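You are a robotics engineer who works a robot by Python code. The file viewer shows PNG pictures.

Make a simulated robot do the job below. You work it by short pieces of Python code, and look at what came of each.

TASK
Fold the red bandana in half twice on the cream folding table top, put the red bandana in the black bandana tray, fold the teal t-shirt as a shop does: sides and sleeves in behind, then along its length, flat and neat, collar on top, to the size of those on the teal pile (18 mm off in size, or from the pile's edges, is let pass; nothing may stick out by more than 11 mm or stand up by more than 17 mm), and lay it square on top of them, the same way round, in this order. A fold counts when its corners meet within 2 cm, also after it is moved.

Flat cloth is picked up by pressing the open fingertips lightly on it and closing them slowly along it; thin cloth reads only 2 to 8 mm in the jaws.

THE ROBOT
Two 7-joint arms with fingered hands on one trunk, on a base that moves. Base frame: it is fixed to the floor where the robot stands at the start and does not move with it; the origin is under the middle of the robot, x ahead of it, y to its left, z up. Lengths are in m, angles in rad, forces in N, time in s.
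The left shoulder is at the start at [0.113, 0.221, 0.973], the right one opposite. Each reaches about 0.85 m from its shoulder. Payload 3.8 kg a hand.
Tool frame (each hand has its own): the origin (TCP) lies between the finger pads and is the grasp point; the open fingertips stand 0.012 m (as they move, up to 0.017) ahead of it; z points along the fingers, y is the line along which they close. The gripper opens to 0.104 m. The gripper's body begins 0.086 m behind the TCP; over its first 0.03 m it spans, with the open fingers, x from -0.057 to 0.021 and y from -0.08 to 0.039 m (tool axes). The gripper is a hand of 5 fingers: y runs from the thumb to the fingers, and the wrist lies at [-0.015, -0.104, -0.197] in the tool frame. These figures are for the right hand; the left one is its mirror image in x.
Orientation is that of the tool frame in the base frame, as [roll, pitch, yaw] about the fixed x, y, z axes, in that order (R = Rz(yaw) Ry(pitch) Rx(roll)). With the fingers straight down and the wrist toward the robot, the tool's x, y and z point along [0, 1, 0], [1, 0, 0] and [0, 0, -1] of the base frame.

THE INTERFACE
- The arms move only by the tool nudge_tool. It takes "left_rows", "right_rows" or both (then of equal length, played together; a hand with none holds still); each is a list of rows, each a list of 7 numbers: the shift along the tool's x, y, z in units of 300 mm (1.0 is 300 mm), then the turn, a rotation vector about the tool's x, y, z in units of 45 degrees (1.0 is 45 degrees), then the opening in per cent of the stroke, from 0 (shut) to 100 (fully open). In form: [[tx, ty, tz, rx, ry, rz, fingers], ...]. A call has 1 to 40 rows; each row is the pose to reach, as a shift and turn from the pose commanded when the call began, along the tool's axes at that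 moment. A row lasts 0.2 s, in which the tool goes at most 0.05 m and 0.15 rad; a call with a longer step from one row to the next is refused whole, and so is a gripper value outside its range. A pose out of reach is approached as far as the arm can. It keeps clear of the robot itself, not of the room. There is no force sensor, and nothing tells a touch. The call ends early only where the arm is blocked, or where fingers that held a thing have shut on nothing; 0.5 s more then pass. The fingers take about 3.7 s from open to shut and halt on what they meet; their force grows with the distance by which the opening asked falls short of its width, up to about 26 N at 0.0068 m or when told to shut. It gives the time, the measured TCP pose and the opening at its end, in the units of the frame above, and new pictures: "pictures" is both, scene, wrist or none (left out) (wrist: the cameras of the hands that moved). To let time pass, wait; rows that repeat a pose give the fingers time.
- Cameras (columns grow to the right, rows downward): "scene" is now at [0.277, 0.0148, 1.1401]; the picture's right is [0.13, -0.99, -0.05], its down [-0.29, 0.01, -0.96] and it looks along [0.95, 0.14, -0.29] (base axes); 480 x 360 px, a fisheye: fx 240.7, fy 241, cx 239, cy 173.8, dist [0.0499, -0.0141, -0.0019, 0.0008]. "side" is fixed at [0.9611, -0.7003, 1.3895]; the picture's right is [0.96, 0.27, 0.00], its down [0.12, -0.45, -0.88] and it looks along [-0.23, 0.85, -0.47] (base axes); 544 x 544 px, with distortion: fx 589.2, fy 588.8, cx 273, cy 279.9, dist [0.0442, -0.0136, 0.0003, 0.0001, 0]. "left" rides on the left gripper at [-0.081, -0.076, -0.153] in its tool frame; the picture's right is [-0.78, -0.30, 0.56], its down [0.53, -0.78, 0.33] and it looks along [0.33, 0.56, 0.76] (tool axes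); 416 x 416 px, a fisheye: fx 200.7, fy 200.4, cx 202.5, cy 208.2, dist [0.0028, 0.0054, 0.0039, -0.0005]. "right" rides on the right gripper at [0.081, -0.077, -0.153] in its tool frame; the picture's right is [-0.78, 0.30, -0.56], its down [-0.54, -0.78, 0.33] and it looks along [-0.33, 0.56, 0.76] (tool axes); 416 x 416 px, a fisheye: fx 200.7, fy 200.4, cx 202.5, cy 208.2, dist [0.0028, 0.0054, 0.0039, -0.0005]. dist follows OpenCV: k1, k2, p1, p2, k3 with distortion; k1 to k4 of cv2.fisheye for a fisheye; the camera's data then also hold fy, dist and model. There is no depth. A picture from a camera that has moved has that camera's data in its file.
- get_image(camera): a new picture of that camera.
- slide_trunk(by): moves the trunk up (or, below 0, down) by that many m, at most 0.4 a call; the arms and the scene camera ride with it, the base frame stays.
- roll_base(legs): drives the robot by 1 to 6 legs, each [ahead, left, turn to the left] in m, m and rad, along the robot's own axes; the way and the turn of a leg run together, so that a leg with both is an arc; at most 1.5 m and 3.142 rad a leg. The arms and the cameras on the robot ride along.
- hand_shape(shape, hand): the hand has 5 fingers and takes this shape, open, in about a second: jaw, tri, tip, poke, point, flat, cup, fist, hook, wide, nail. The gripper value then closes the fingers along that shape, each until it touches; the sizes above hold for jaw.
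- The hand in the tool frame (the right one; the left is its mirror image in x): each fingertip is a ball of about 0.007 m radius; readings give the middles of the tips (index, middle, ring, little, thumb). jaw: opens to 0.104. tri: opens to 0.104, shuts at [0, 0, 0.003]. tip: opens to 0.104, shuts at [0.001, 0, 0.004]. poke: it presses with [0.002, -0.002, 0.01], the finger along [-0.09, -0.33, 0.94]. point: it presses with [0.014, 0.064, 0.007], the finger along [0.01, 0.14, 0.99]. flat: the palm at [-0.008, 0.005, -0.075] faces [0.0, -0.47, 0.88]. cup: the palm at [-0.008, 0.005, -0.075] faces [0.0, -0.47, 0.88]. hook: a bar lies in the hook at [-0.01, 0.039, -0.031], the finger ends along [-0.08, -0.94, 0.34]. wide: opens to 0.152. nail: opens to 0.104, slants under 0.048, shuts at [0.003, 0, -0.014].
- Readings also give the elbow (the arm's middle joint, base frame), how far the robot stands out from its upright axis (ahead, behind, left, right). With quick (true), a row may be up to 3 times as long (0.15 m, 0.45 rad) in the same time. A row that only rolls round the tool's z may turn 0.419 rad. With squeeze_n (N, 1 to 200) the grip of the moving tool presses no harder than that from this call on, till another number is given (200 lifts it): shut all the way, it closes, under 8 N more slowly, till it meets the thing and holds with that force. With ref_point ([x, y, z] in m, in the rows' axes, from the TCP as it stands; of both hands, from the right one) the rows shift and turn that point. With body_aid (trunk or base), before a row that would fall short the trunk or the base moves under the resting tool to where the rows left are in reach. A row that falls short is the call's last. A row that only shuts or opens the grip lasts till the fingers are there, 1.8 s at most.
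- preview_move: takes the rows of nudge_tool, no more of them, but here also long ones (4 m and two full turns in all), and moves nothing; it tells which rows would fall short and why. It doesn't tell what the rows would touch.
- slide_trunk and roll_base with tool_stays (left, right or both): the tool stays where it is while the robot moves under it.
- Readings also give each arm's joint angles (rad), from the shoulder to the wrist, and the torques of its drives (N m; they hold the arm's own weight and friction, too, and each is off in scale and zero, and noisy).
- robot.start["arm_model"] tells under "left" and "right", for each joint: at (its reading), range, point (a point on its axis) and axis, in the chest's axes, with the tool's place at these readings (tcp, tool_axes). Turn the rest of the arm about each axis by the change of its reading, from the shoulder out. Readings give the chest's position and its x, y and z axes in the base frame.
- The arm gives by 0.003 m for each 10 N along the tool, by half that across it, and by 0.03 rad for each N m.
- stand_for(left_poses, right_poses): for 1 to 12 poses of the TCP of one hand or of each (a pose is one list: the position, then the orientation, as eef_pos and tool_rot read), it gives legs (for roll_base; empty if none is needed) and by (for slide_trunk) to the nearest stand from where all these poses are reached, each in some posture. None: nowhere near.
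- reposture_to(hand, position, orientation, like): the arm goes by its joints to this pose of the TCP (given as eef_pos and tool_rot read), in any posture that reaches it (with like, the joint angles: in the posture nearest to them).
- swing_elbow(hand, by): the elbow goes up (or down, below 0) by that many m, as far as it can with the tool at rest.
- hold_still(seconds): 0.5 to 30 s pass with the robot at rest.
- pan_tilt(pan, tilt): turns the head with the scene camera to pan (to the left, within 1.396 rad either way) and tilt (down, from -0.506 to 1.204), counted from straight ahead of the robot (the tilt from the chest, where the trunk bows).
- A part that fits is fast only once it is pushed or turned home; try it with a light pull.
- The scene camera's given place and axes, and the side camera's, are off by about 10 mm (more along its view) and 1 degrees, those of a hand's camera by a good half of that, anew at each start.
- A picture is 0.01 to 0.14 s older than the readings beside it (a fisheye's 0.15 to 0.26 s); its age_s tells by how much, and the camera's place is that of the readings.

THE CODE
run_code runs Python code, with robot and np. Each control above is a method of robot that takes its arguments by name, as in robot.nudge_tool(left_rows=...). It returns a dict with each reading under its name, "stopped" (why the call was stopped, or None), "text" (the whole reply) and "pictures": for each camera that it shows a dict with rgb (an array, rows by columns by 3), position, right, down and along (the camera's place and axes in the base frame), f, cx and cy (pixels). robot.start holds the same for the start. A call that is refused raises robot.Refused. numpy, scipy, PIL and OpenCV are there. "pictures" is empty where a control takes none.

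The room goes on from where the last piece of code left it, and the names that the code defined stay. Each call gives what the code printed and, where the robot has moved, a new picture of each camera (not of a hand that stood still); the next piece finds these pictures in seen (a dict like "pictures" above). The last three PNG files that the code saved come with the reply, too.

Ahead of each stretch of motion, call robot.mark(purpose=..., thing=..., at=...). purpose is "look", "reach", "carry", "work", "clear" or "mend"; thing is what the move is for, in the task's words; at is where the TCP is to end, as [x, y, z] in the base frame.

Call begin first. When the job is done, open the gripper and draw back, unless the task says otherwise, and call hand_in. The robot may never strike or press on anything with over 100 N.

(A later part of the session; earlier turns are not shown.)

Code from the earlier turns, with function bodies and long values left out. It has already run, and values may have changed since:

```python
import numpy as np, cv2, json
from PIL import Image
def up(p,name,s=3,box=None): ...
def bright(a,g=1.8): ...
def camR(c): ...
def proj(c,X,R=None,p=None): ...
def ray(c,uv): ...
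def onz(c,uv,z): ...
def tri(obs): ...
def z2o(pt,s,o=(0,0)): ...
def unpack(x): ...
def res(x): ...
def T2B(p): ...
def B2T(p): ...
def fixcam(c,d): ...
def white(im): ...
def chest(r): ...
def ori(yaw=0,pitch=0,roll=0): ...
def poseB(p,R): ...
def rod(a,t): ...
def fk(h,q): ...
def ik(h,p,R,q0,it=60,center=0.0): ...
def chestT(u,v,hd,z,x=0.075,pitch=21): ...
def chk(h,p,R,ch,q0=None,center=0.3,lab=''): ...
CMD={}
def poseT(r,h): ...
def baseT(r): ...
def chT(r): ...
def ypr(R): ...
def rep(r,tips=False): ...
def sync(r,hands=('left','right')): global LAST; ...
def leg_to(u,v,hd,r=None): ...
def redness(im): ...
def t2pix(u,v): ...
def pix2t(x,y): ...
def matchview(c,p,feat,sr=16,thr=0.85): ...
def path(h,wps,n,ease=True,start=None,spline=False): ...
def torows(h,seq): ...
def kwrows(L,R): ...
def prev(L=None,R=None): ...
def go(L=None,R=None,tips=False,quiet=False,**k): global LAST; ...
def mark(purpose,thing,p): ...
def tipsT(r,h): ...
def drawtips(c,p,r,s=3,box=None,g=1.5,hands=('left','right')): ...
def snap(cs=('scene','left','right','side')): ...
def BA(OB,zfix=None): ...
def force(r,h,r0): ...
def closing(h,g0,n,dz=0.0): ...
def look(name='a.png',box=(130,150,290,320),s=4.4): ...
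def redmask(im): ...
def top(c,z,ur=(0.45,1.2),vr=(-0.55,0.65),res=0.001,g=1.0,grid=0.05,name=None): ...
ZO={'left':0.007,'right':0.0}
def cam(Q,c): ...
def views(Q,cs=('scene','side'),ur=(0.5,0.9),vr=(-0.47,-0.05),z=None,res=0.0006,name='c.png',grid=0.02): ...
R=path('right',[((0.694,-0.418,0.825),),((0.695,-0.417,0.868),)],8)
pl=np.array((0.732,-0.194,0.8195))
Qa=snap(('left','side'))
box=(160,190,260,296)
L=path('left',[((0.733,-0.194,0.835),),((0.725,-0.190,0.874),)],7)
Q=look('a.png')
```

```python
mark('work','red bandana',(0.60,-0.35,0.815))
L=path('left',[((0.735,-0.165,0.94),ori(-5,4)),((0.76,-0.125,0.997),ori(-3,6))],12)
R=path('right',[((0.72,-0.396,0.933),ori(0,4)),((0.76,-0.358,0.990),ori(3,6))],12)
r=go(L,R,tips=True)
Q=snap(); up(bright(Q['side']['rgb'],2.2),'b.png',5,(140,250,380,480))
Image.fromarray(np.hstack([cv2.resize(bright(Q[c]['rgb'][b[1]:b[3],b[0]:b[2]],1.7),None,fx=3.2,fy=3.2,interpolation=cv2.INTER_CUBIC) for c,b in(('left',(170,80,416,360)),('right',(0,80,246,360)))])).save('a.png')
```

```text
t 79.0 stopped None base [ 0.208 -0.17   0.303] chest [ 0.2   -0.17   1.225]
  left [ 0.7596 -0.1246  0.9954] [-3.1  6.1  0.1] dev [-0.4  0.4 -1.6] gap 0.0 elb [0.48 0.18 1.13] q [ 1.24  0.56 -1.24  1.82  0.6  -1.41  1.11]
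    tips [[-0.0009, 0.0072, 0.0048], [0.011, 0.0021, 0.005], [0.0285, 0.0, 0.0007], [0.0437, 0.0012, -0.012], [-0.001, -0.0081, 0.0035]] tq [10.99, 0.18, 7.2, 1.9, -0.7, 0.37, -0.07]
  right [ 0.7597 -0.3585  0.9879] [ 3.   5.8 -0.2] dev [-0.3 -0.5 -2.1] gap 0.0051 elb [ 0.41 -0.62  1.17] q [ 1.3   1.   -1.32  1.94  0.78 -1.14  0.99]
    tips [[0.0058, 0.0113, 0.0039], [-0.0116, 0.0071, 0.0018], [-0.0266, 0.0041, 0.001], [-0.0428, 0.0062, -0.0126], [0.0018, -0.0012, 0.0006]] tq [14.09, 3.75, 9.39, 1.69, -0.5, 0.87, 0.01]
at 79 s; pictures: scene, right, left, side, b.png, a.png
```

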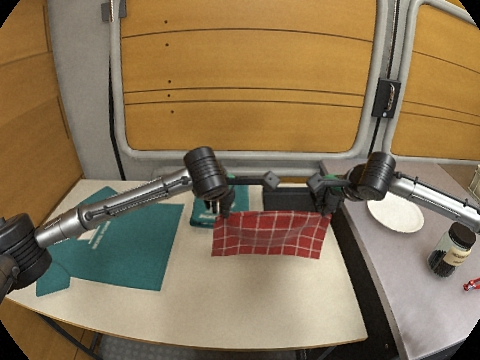

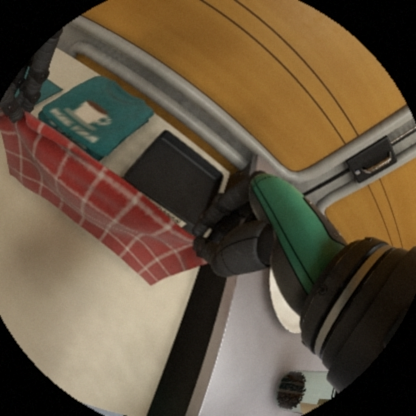

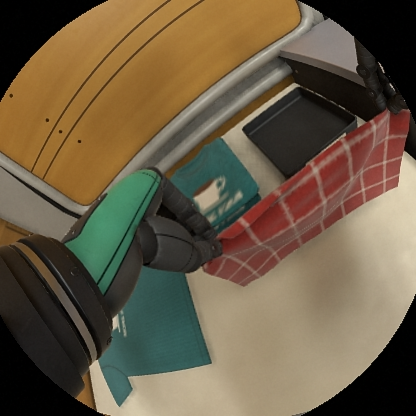

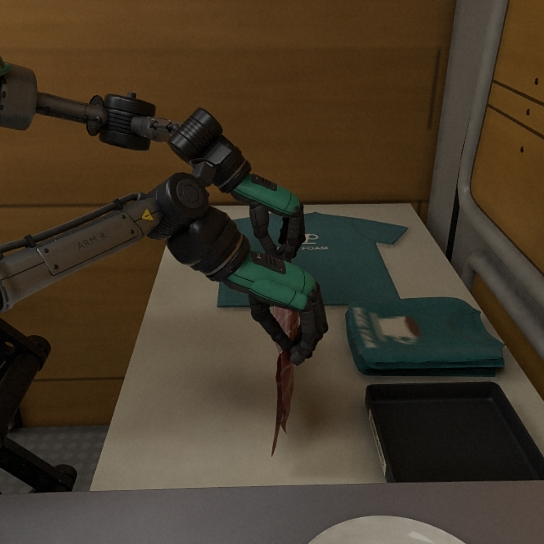

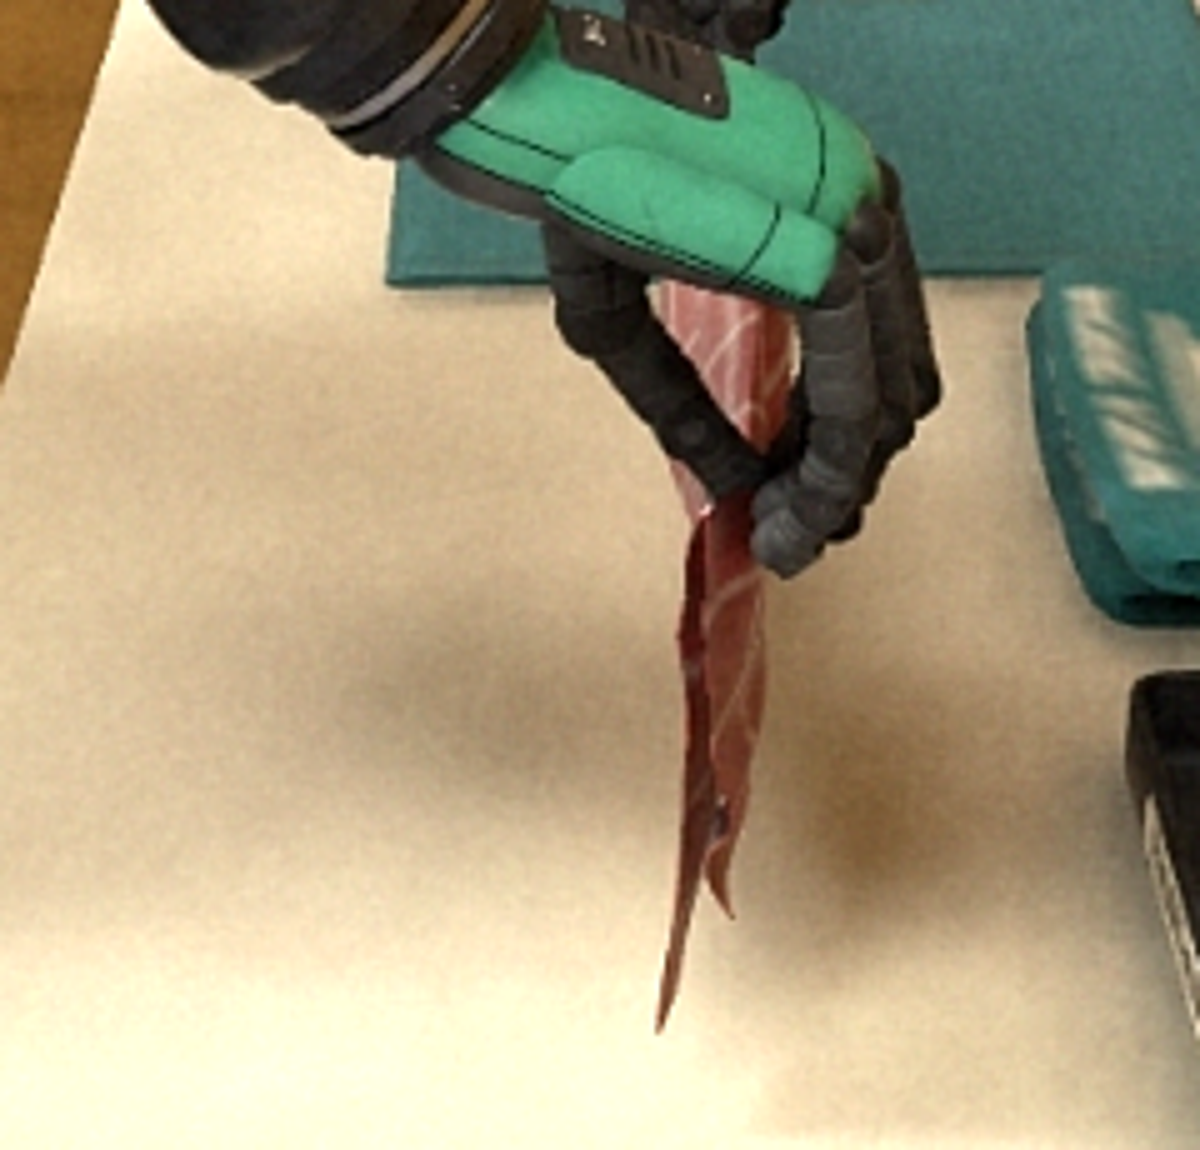

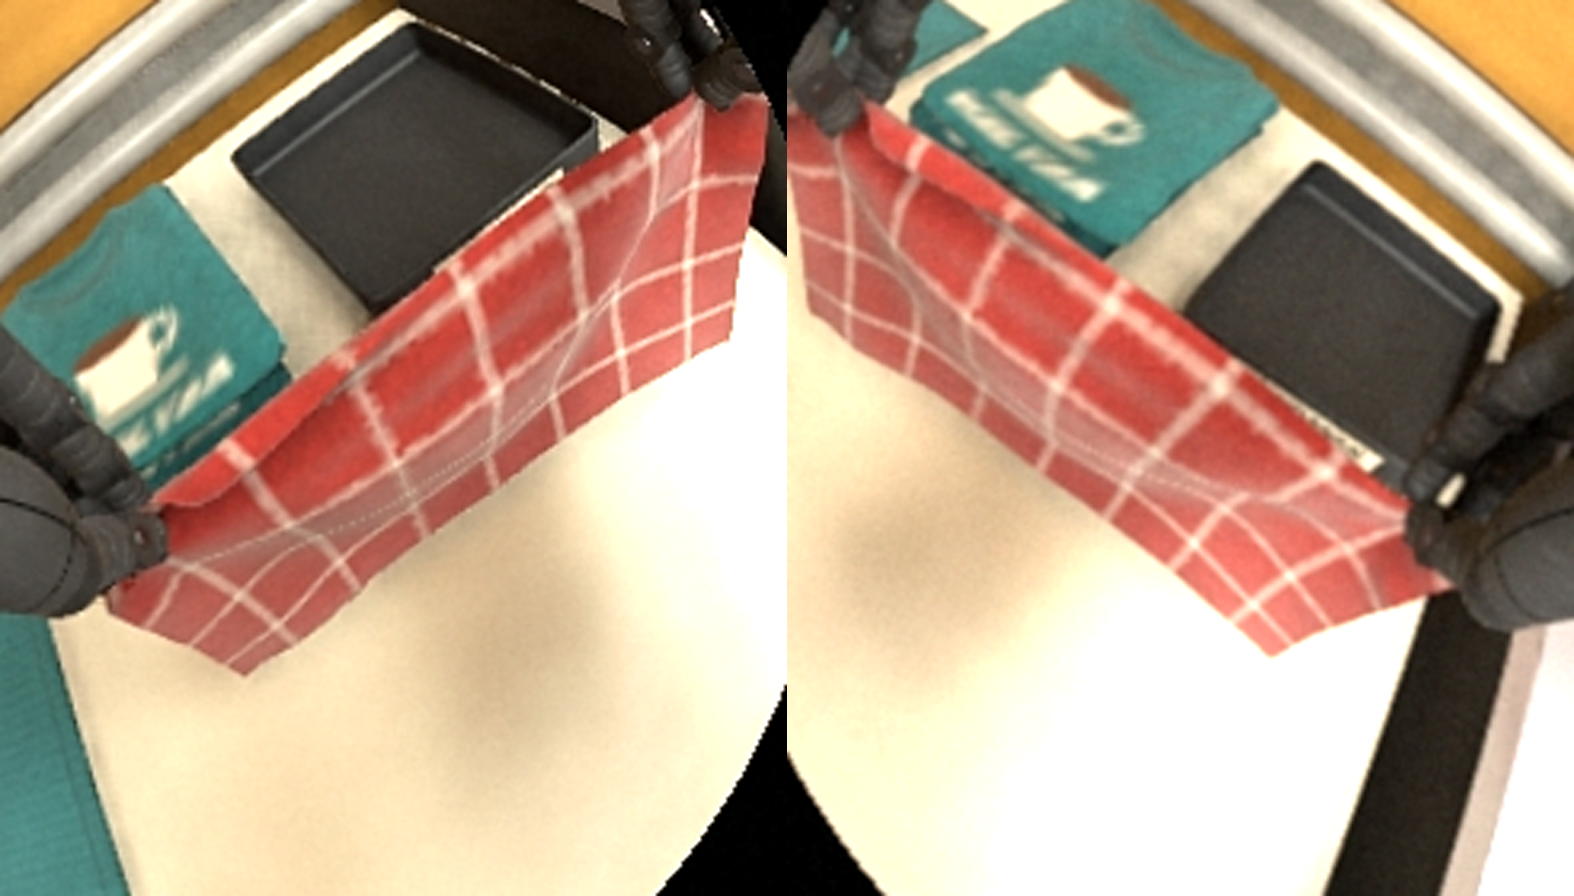

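```python
def onv(c,uv,v):
    d=B2T(ray(c,uv)); p=B2T(c['position']); return p+d*(v-p[1])/d[1]
fs=cam(Q,'side')
print([onv(fs,z2o(a,5,(140,250)),-0.385).round(3) for a in [(660,1033),(732,917)]])
print(B2T(tri([(fs,z2o((660,1033),5,(140,250))),(cam(Q,'scene'),(319.5,259.5)),(cam(Q,'left'),(398.5,185.5))])), B2T(tri([(cam(Q,'scene'),(211.5,255.5)),(cam(Q,'left'),(246,286)),(cam(Q,'right'),(7,174))])))
def both(wps,n,vl=-0.125,vr=-0.358,yl=-3,yr=3,**k):
    return (path('left',[((u,vl,z+ZO['left']),ori(yl,pt)) for u,z,pt in wps],n,**k),path('right',[((u,vr,z),ori(yr,pt)) for u,z,pt in wps],n,**k))
L,R=both([(0.762,0.972,6),(0.738,0.955,8),(0.742,0.938,9)],10)
r=go(L,R)
Q=snap(); up(bright(Q['side']['rgb'],2.2),'b.png',5,(140,280,380,490))
Image.fromarray(np.hstack([cv2.resize(bright(Q[c]['rgb'][b[1]:b[3],b[0]:b[2]],1.7),None,fx=3.2,fy=3.2,interpolation=cv2.INTER_CUBIC) for c,b in(('left',(170,80,416,360)),('right',(0,80,246,360)))])).save('a.png')
```

```text
[array([ 0.738, -0.385,  0.839]), array([ 0.756, -0.385,  0.877])]
[ 0.73735826 -0.37775362  0.83076621] [ 0.74729945 -0.08070083  0.83611393]
t 82.2 stopped None base [ 0.208 -0.17   0.303] chest [ 0.199 -0.17   1.226]
  left [ 0.7415 -0.1243  0.9435] [-3.1  9.1  0.3] dev [-0.5  0.7 -1.5] gap 0.0 elb [0.47 0.19 1.11] q [ 1.14  0.6  -1.32  1.88  0.42 -1.34  1.22]
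  right [ 0.7415 -0.3588  0.9359] [ 2.9  8.6 -0. ] dev [-0.5 -0.8 -2.1] gap 0.0051 elb [ 0.4  -0.63  1.15] q [ 1.17  1.04 -1.36  2.    0.58 -1.04  1.12]
at 82 s; pictures: scene, right, left, side, b.png, a.png
```

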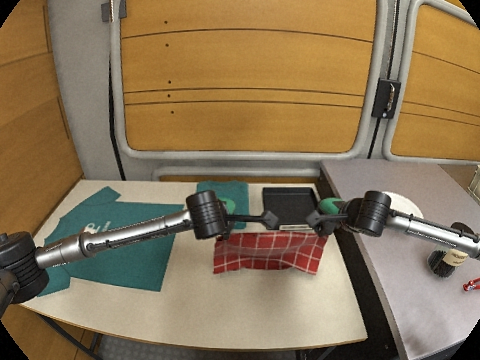

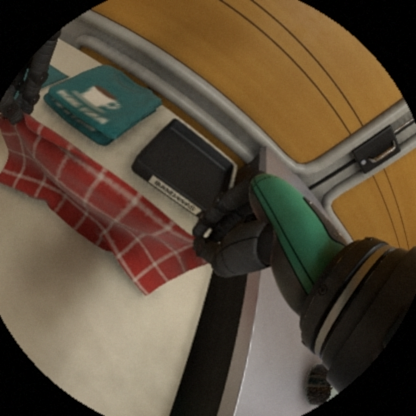

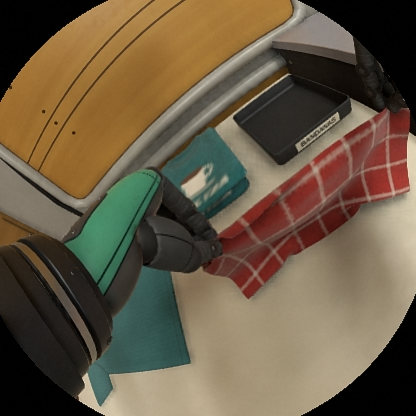

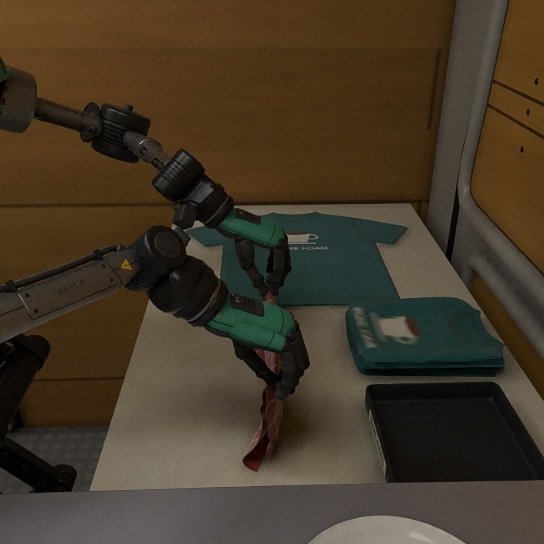

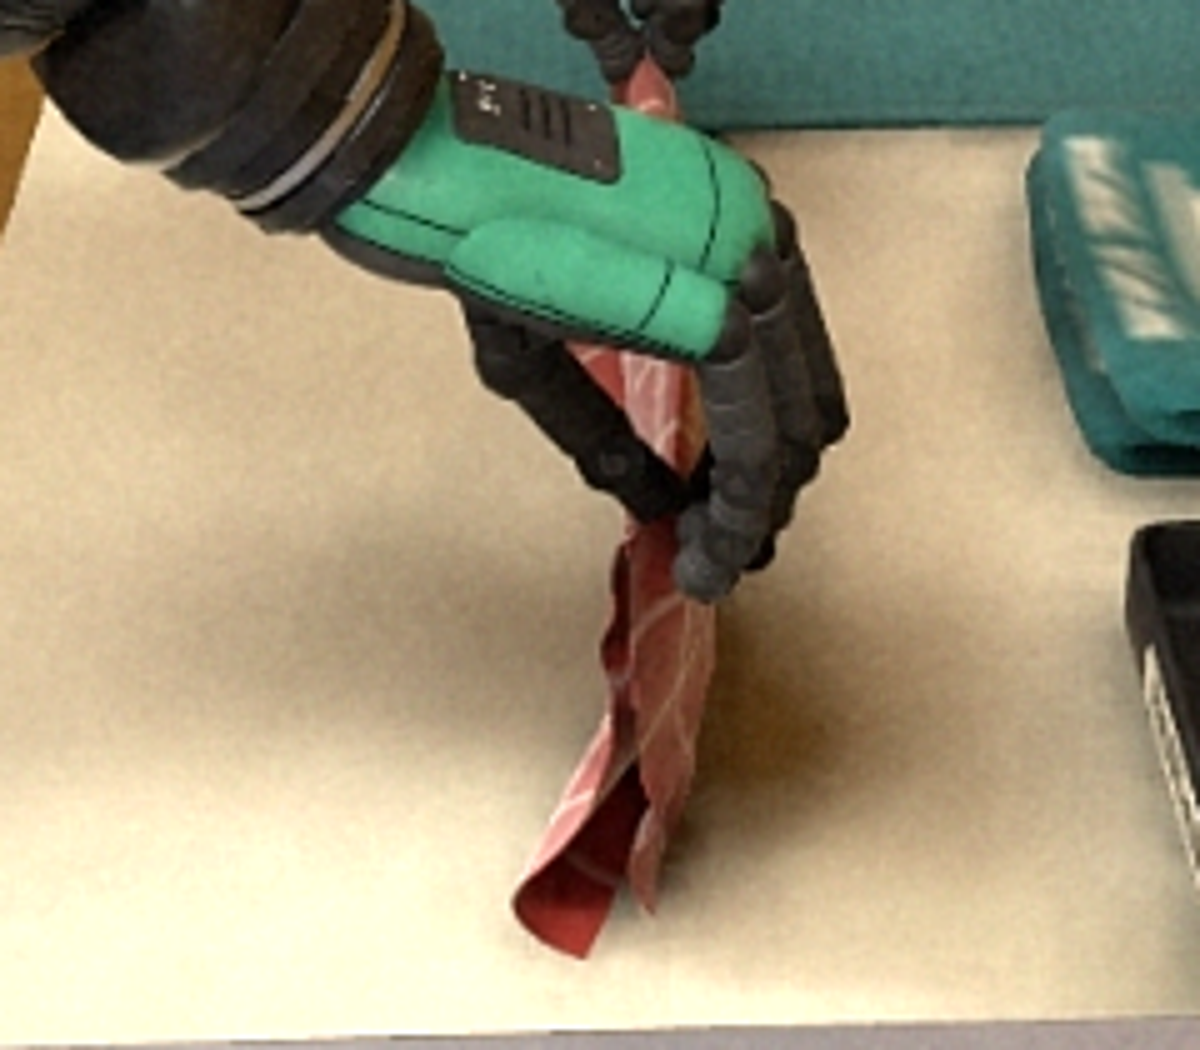

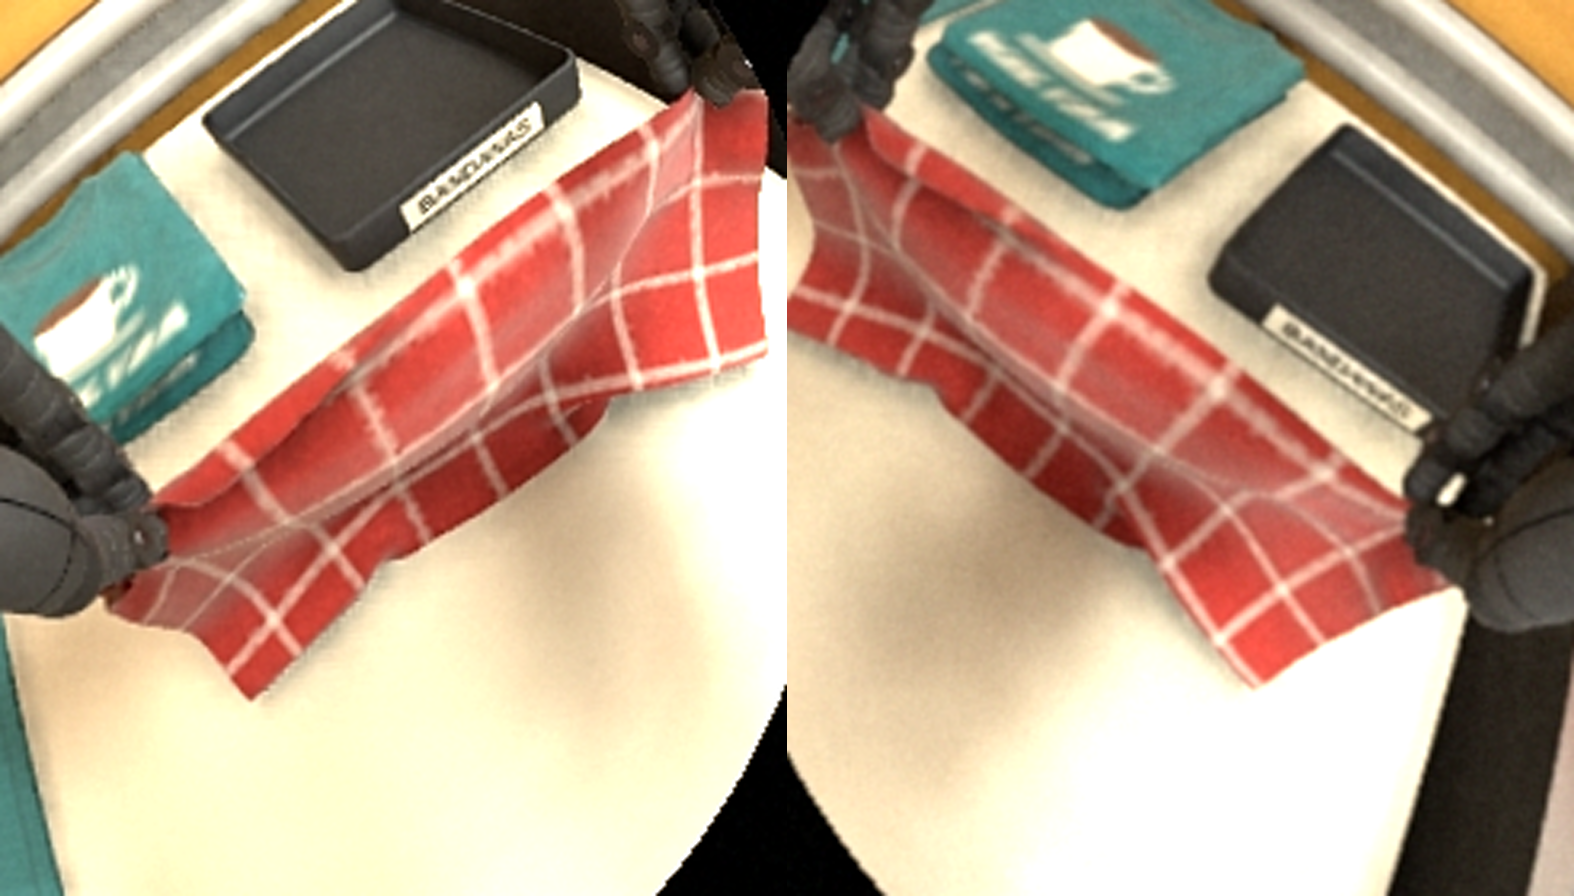

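```python
L,R=both([(0.765,0.972,9),(0.80,0.974,9),(0.775,0.955,9),(0.725,0.94,10)],14)
r=go(L,R)
def hang(Q,box=(140,280,380,490)):
    up(bright(Q['side']['rgb'],2.2),'b.png',4,box)
    Image.fromarray(np.hstack([cv2.resize(bright(Q[c]['rgb'][b[1]:b[3],b[0]:b[2]],1.7),None,fx=2.8,fy=2.8,interpolation=cv2.INTER_CUBIC) for c,b in(('left',(170,80,416,360)),('right',(0,80,246,360)))])).save('a.png')
Q=snap(); hang(Q)
```

```text
t 85.6 stopped None base [ 0.208 -0.17   0.303] chest [ 0.199 -0.17   1.226]
  left [ 0.7243 -0.1244  0.9453] [-3.   9.7  0.3] dev [-0.7  0.6 -1.7] gap 0.0 elb [0.46 0.2  1.1 ] q [ 1.12  0.63 -1.32  1.96  0.39 -1.38  1.24]
  right [ 0.7241 -0.3588  0.9385] [ 2.9  9.7 -0.1] dev [-0.9 -0.8 -1.5] gap 0.0051 elb [ 0.38 -0.64  1.15] q [ 1.15  1.09 -1.36  2.08  0.53 -1.06  1.17]
at 86 s; pictures: scene, right, left, side, b.png, a.png
```

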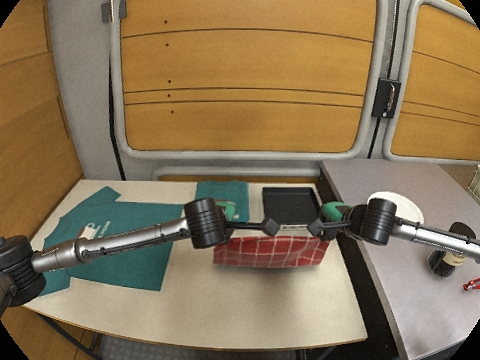

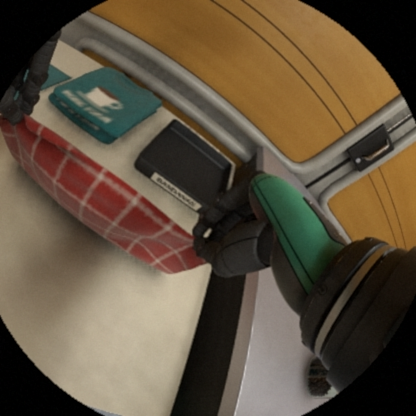

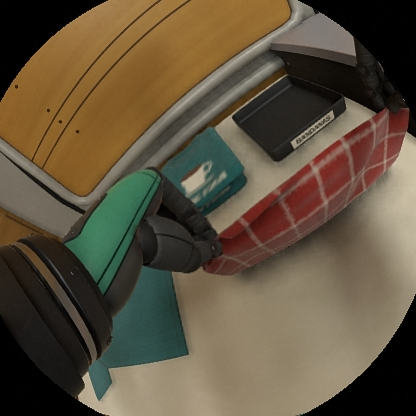

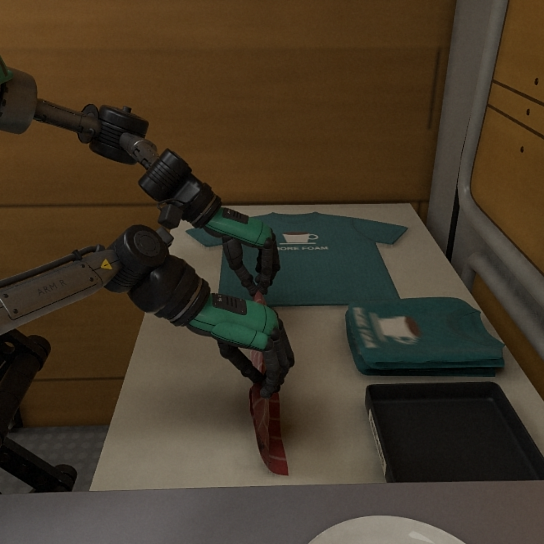

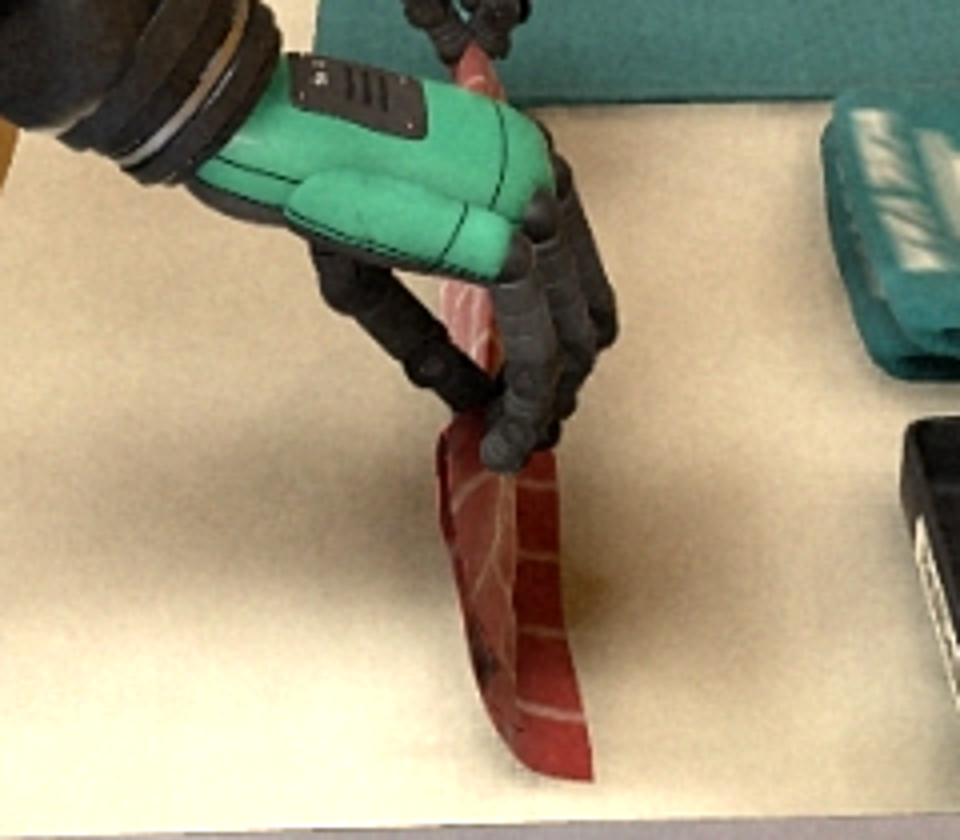

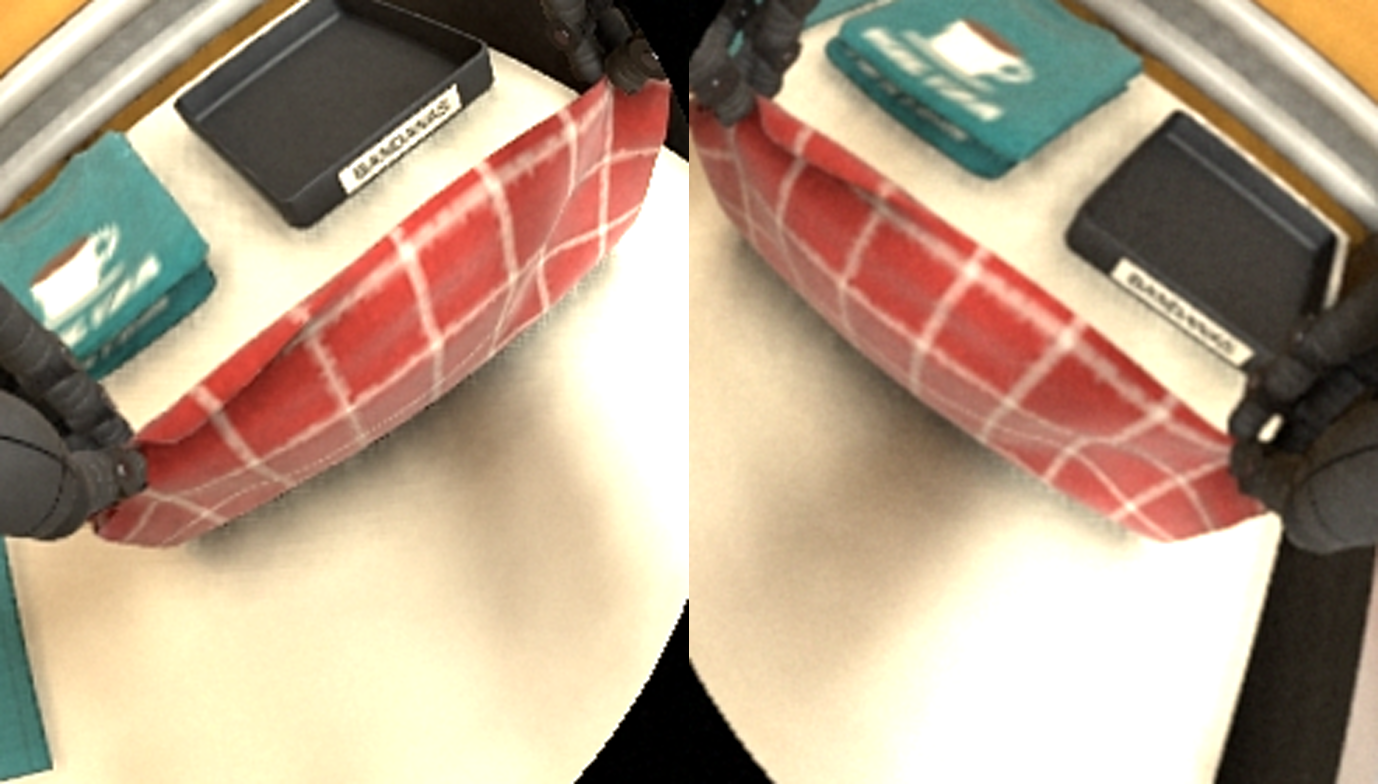

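```python
fs=cam(Q,'side')
print([B2T(onz(fs,z2o(a,4,(140,280)),0.8005)).round(3) for a in [(592,780),(555,455)]], onv(fs,z2o((520,735),4,(140,280)),-0.38))
L,R=both([(0.745,0.926,10),(0.768,0.915,10)],6)
r=go(L,R)
Q=snap(); hang(Q)
```

```text
[array([ 0.759, -0.379,  0.8  ]), array([ 0.754, -0.213,  0.8  ])] [ 0.73560464 -0.38        0.82192354]
t 87.6 stopped None base [ 0.208 -0.17   0.303] chest [ 0.199 -0.17   1.226]
  left [ 0.7673 -0.1244  0.9204] [-2.9 10.1 -0.2] dev [-0.7  0.6 -1.6] gap 0.0 elb [0.47 0.19 1.1 ] q [ 1.12  0.57 -1.34  1.77  0.38 -1.24  1.21]
  right [ 0.7676 -0.3586  0.9135] [ 2.9  9.6 -0.1] dev [-0.4 -0.6 -1.5] gap 0.0051 elb [ 0.41 -0.62  1.14] q [ 1.17  0.98 -1.4   1.88  0.53 -0.97  1.12]
at 88 s; pictures: scene, right, left, side, b.png, a.png
```

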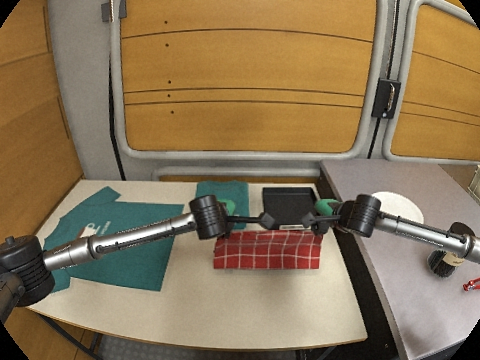

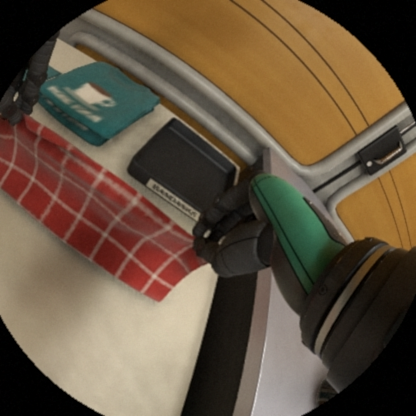

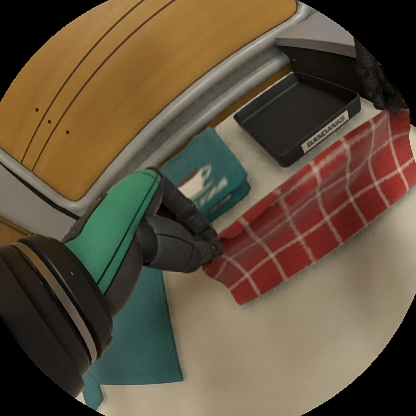

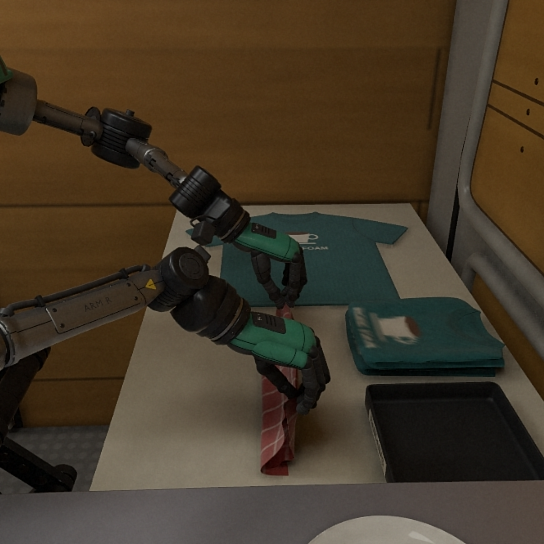

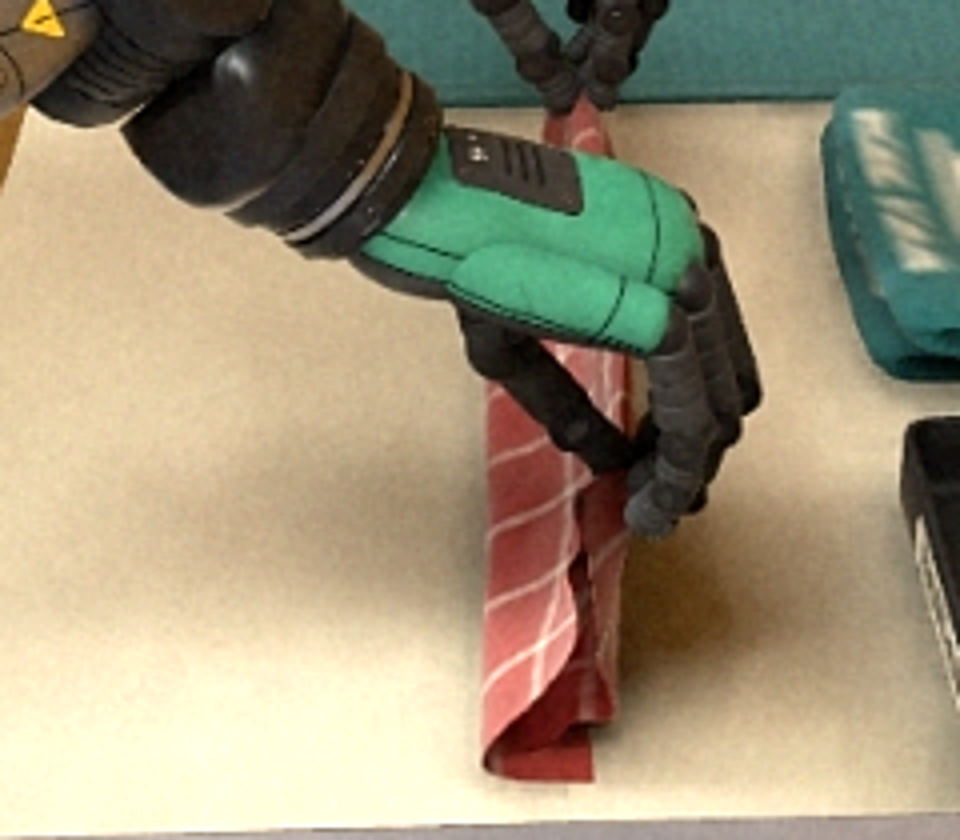

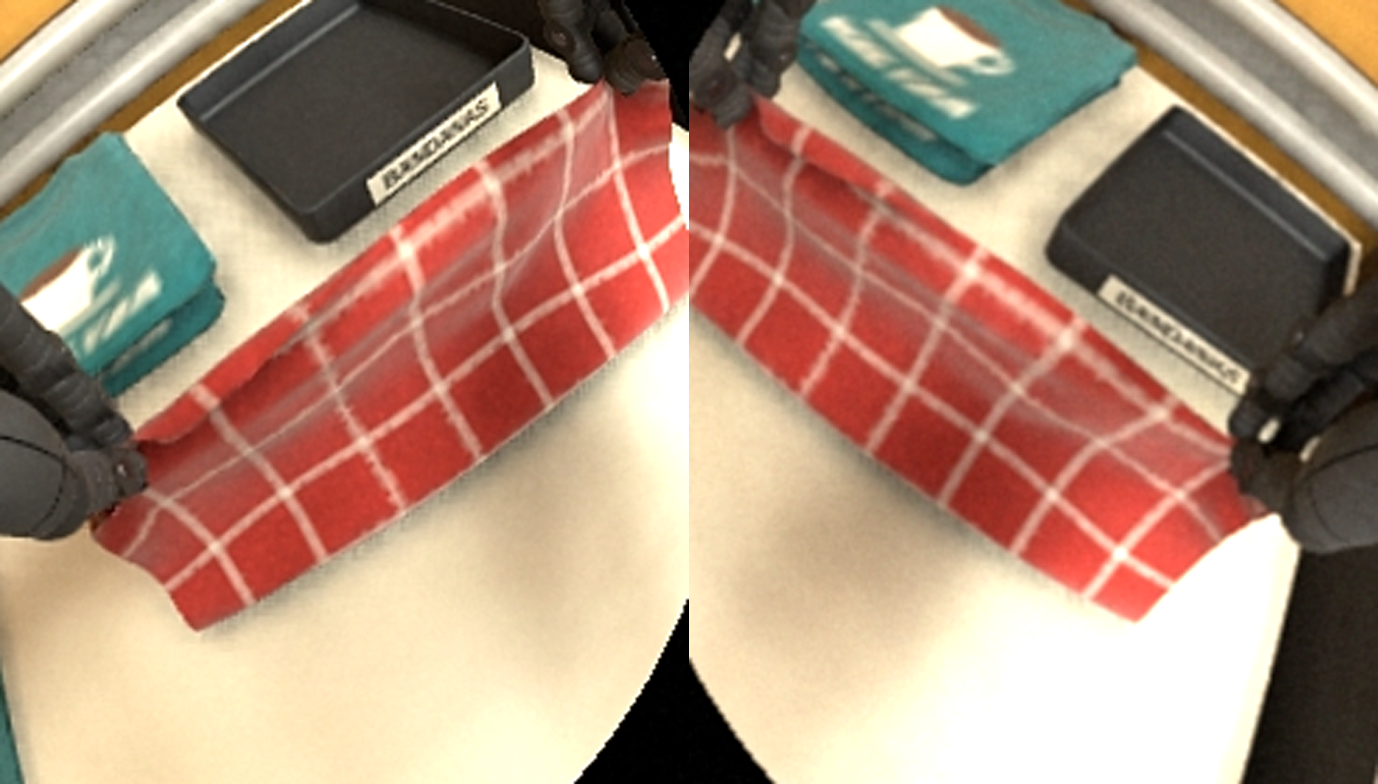

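```python
up(bright(Q['side']['rgb'],3.2),'b.png',14,(245,395,325,485))
```

```text
at 88 s; pictures: b.png
```

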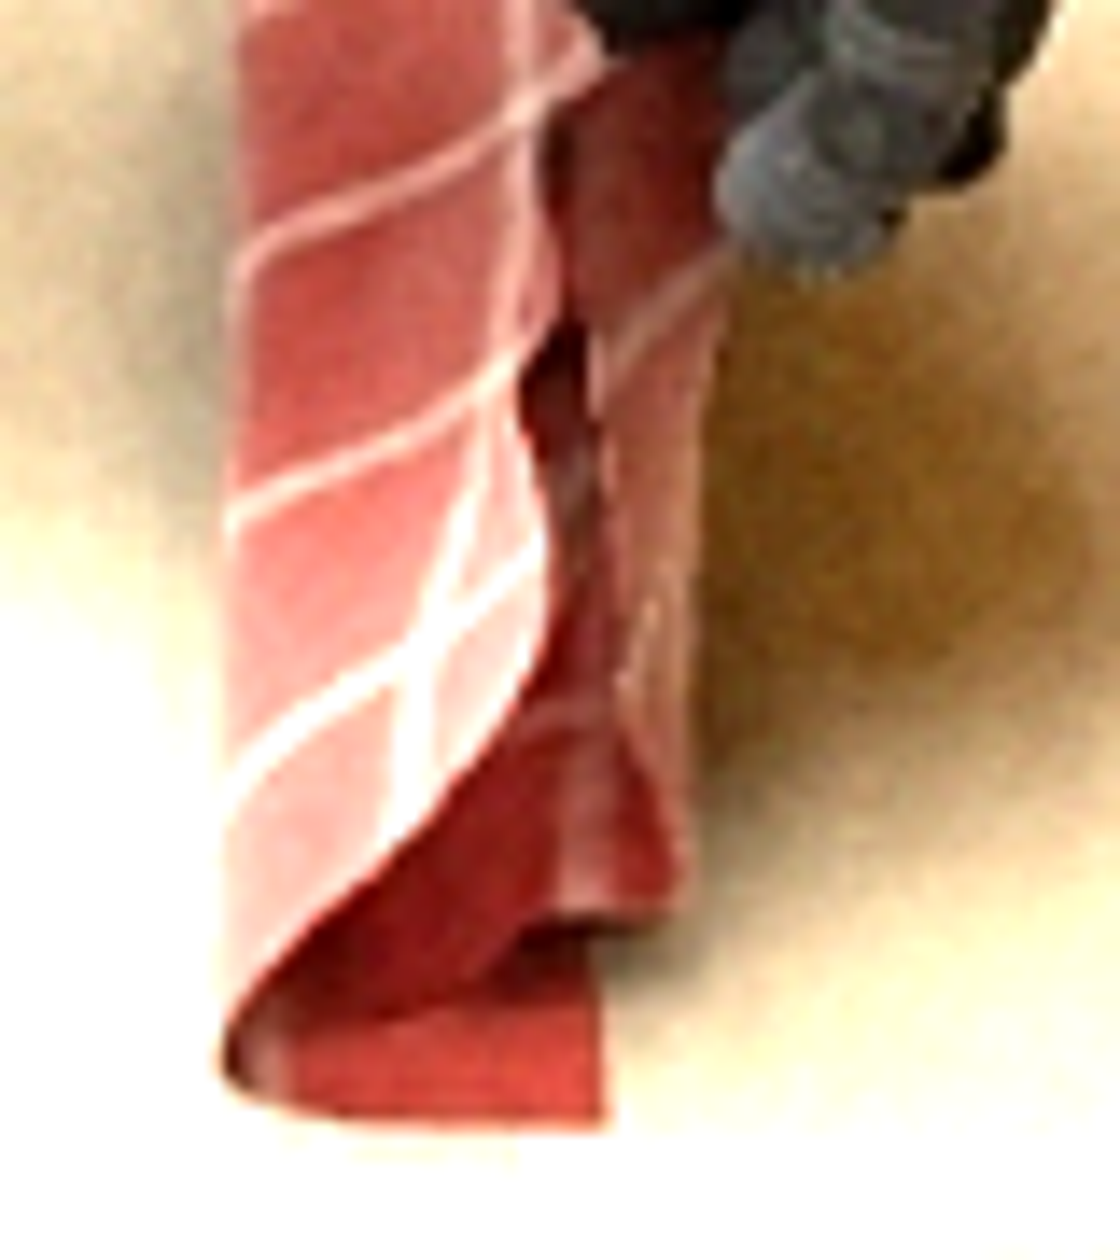

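```python
L,R=both([(0.755,0.945,10),(0.73,0.948,11),(0.69,0.915,14)],9)
r=go(L,R)
Q=snap(); hang(Q); up(bright(Q['side']['rgb'],3.0),'b.png',9,(215,380,325,490))
```

```text
t 90.6 stopped None base [ 0.208 -0.17   0.303] chest [ 0.199 -0.17   1.226]
  left [ 0.6893 -0.1246  0.9205] [-2.9 13.9  0. ] dev [-0.7  0.4 -1.5] gap 0.0 elb [0.44 0.21 1.09] q [ 1.04  0.68 -1.39  2.08  0.2  -1.39  1.36]
  right [ 0.689  -0.3583  0.9138] [ 3.  13.8  0.1] dev [-1.  -0.3 -1.2] gap 0.005 elb [ 0.36 -0.65  1.15] q [ 1.03  1.17 -1.4   2.21  0.28 -1.03  1.33]
at 91 s; pictures: scene, right, left, side, a.png, b.png
```

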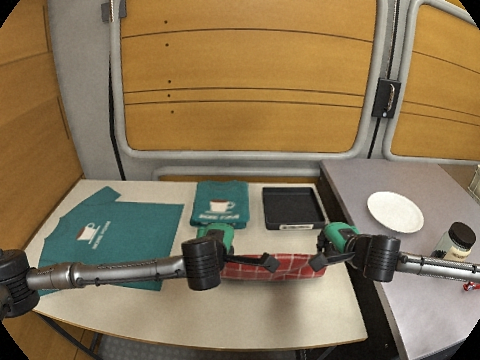

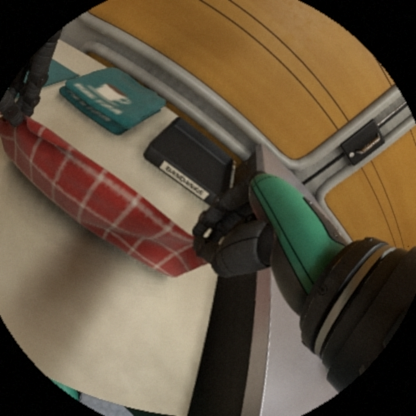

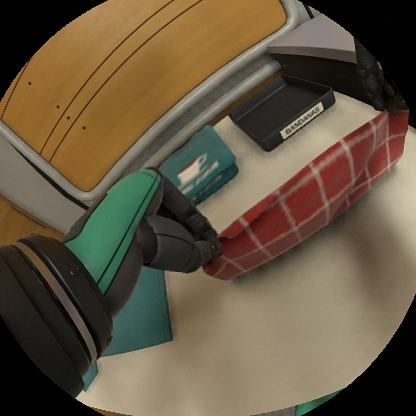

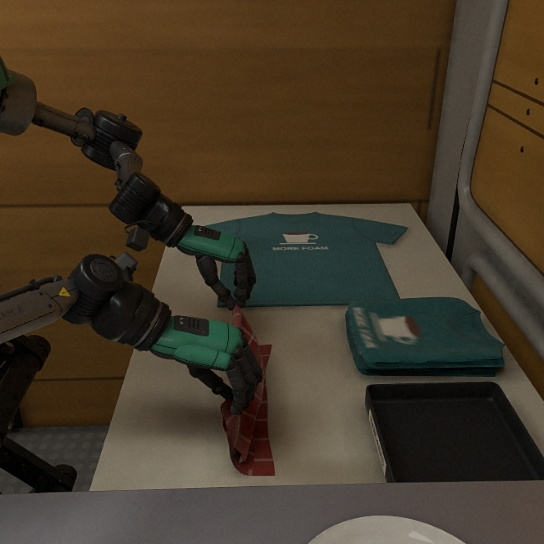

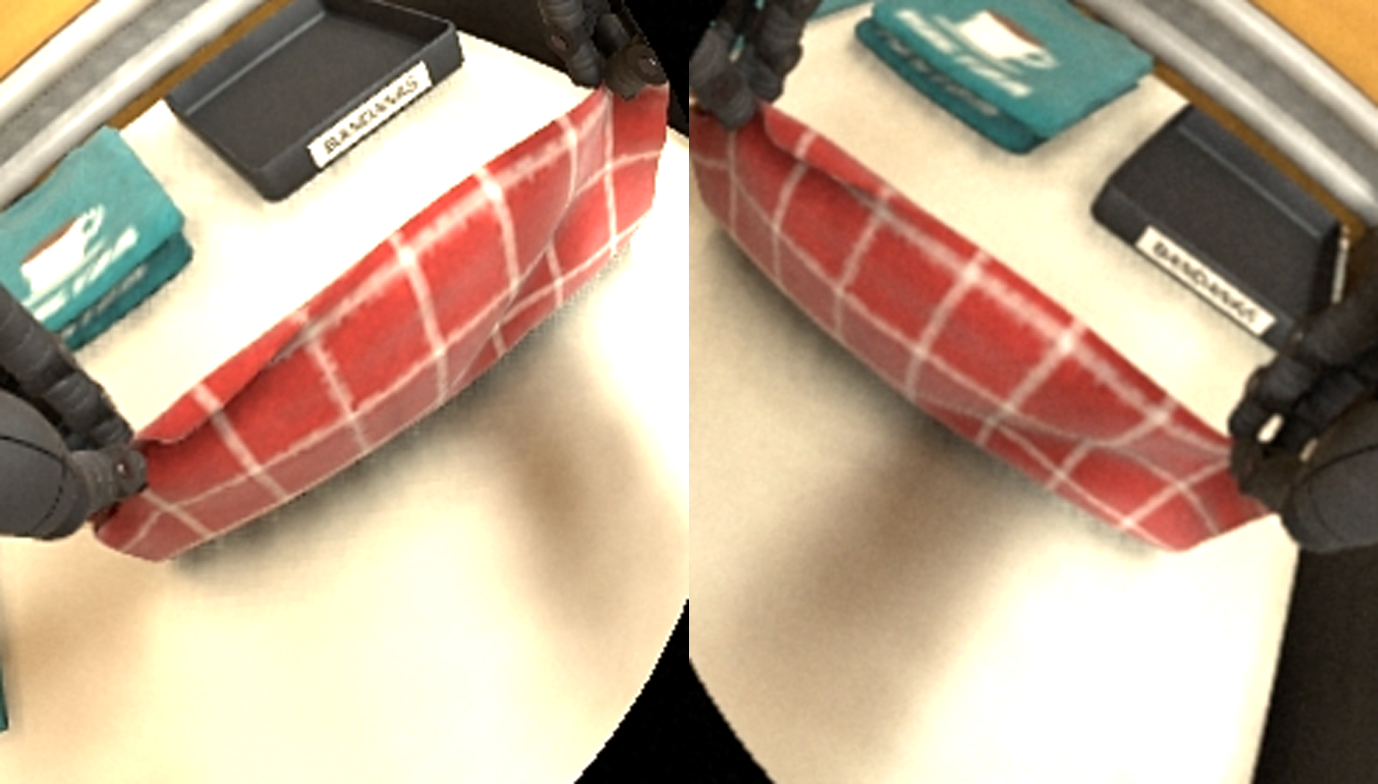

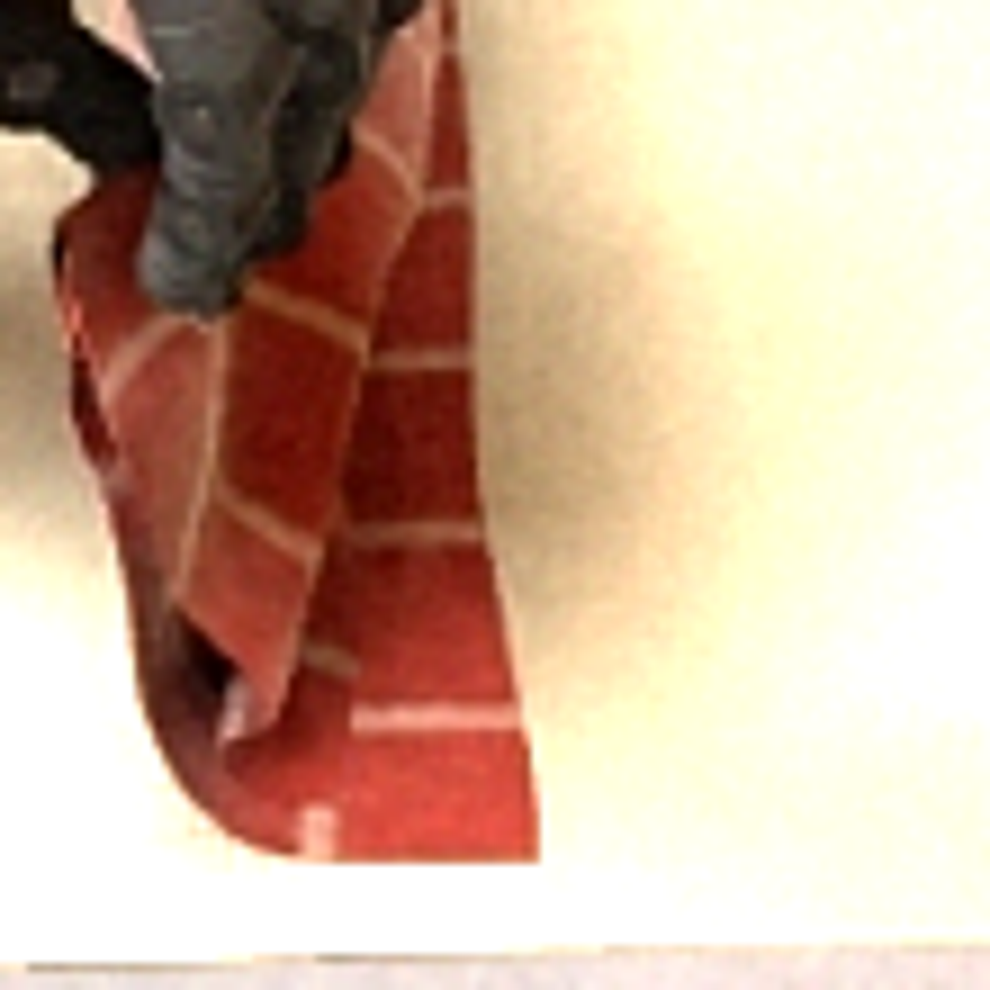

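```python
L,R=both([(0.655,0.875,18),(0.622,0.84,20),(0.602,0.816,20)],9)
r=go(L,R)
mark('clear','red bandana',(0.62,-0.36,0.88))
L=[[CMD['left'][0],CMD['left'][1],g] for g in (8,16)]; R=[[CMD['right'][0],CMD['right'][1],g] for g in (8,16)]
L+=path('left',[((0.60,-0.12,0.85),ori(-3,16),24),((0.60,-0.085,0.89),ori(-15,8),30)],7,start=L[-1]); R+=path('right',[((0.60,-0.36,0.843),ori(3,16),24),((0.60,-0.385,0.885),ori(15,8),30)],7,start=R[-1])
r=go(L,R)
Q=snap(); views(Q,('left','right'),ur=(0.52,0.84),vr=(-0.43,-0.03)); up(bright(Q['side']['rgb'],2.4),'b.png',6,(150,320,340,490))
```

```text
t 93.1 stopped None base [ 0.208 -0.17   0.303] chest [ 0.199 -0.17   1.226]
  left [ 0.6016 -0.1243  0.8218] [-2.9 20.1  0.3] dev [-0.4  0.7 -1.2] gap 0.0 elb [0.4  0.22 1.04] q [ 0.8   0.7  -1.64  2.12 -0.31 -1.4   1.64]
  right [ 0.6009 -0.3581  0.8145] [ 3.  19.6  0.1] dev [-1.1 -0.1 -1.5] gap 0.005 elb [ 0.32 -0.65  1.12] q [ 0.72  1.19 -1.57  2.24 -0.39 -1.03  1.74]
t 96.3 stopped None base [ 0.208 -0.17   0.303] chest [ 0.199 -0.17   1.226]
  left [ 0.5997 -0.0844  0.8893] [-15.    8.2   0.2] dev [-0.3  0.6 -0.7] gap 0.0307 elb [0.39 0.28 1.11] q [ 1.    0.98 -1.5   2.35  0.23 -1.19  1.3 ]
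  right [ 0.5988 -0.3857  0.8844] [15.2  7.7  0.1] dev [-1.2 -0.7 -0.6] gap 0.0303 elb [ 0.29 -0.68  1.19] q [ 0.94  1.46 -1.46  2.38  0.33 -0.76  1.17]
at 96 s; pictures: scene, right, left, side, c.png, b.png
```

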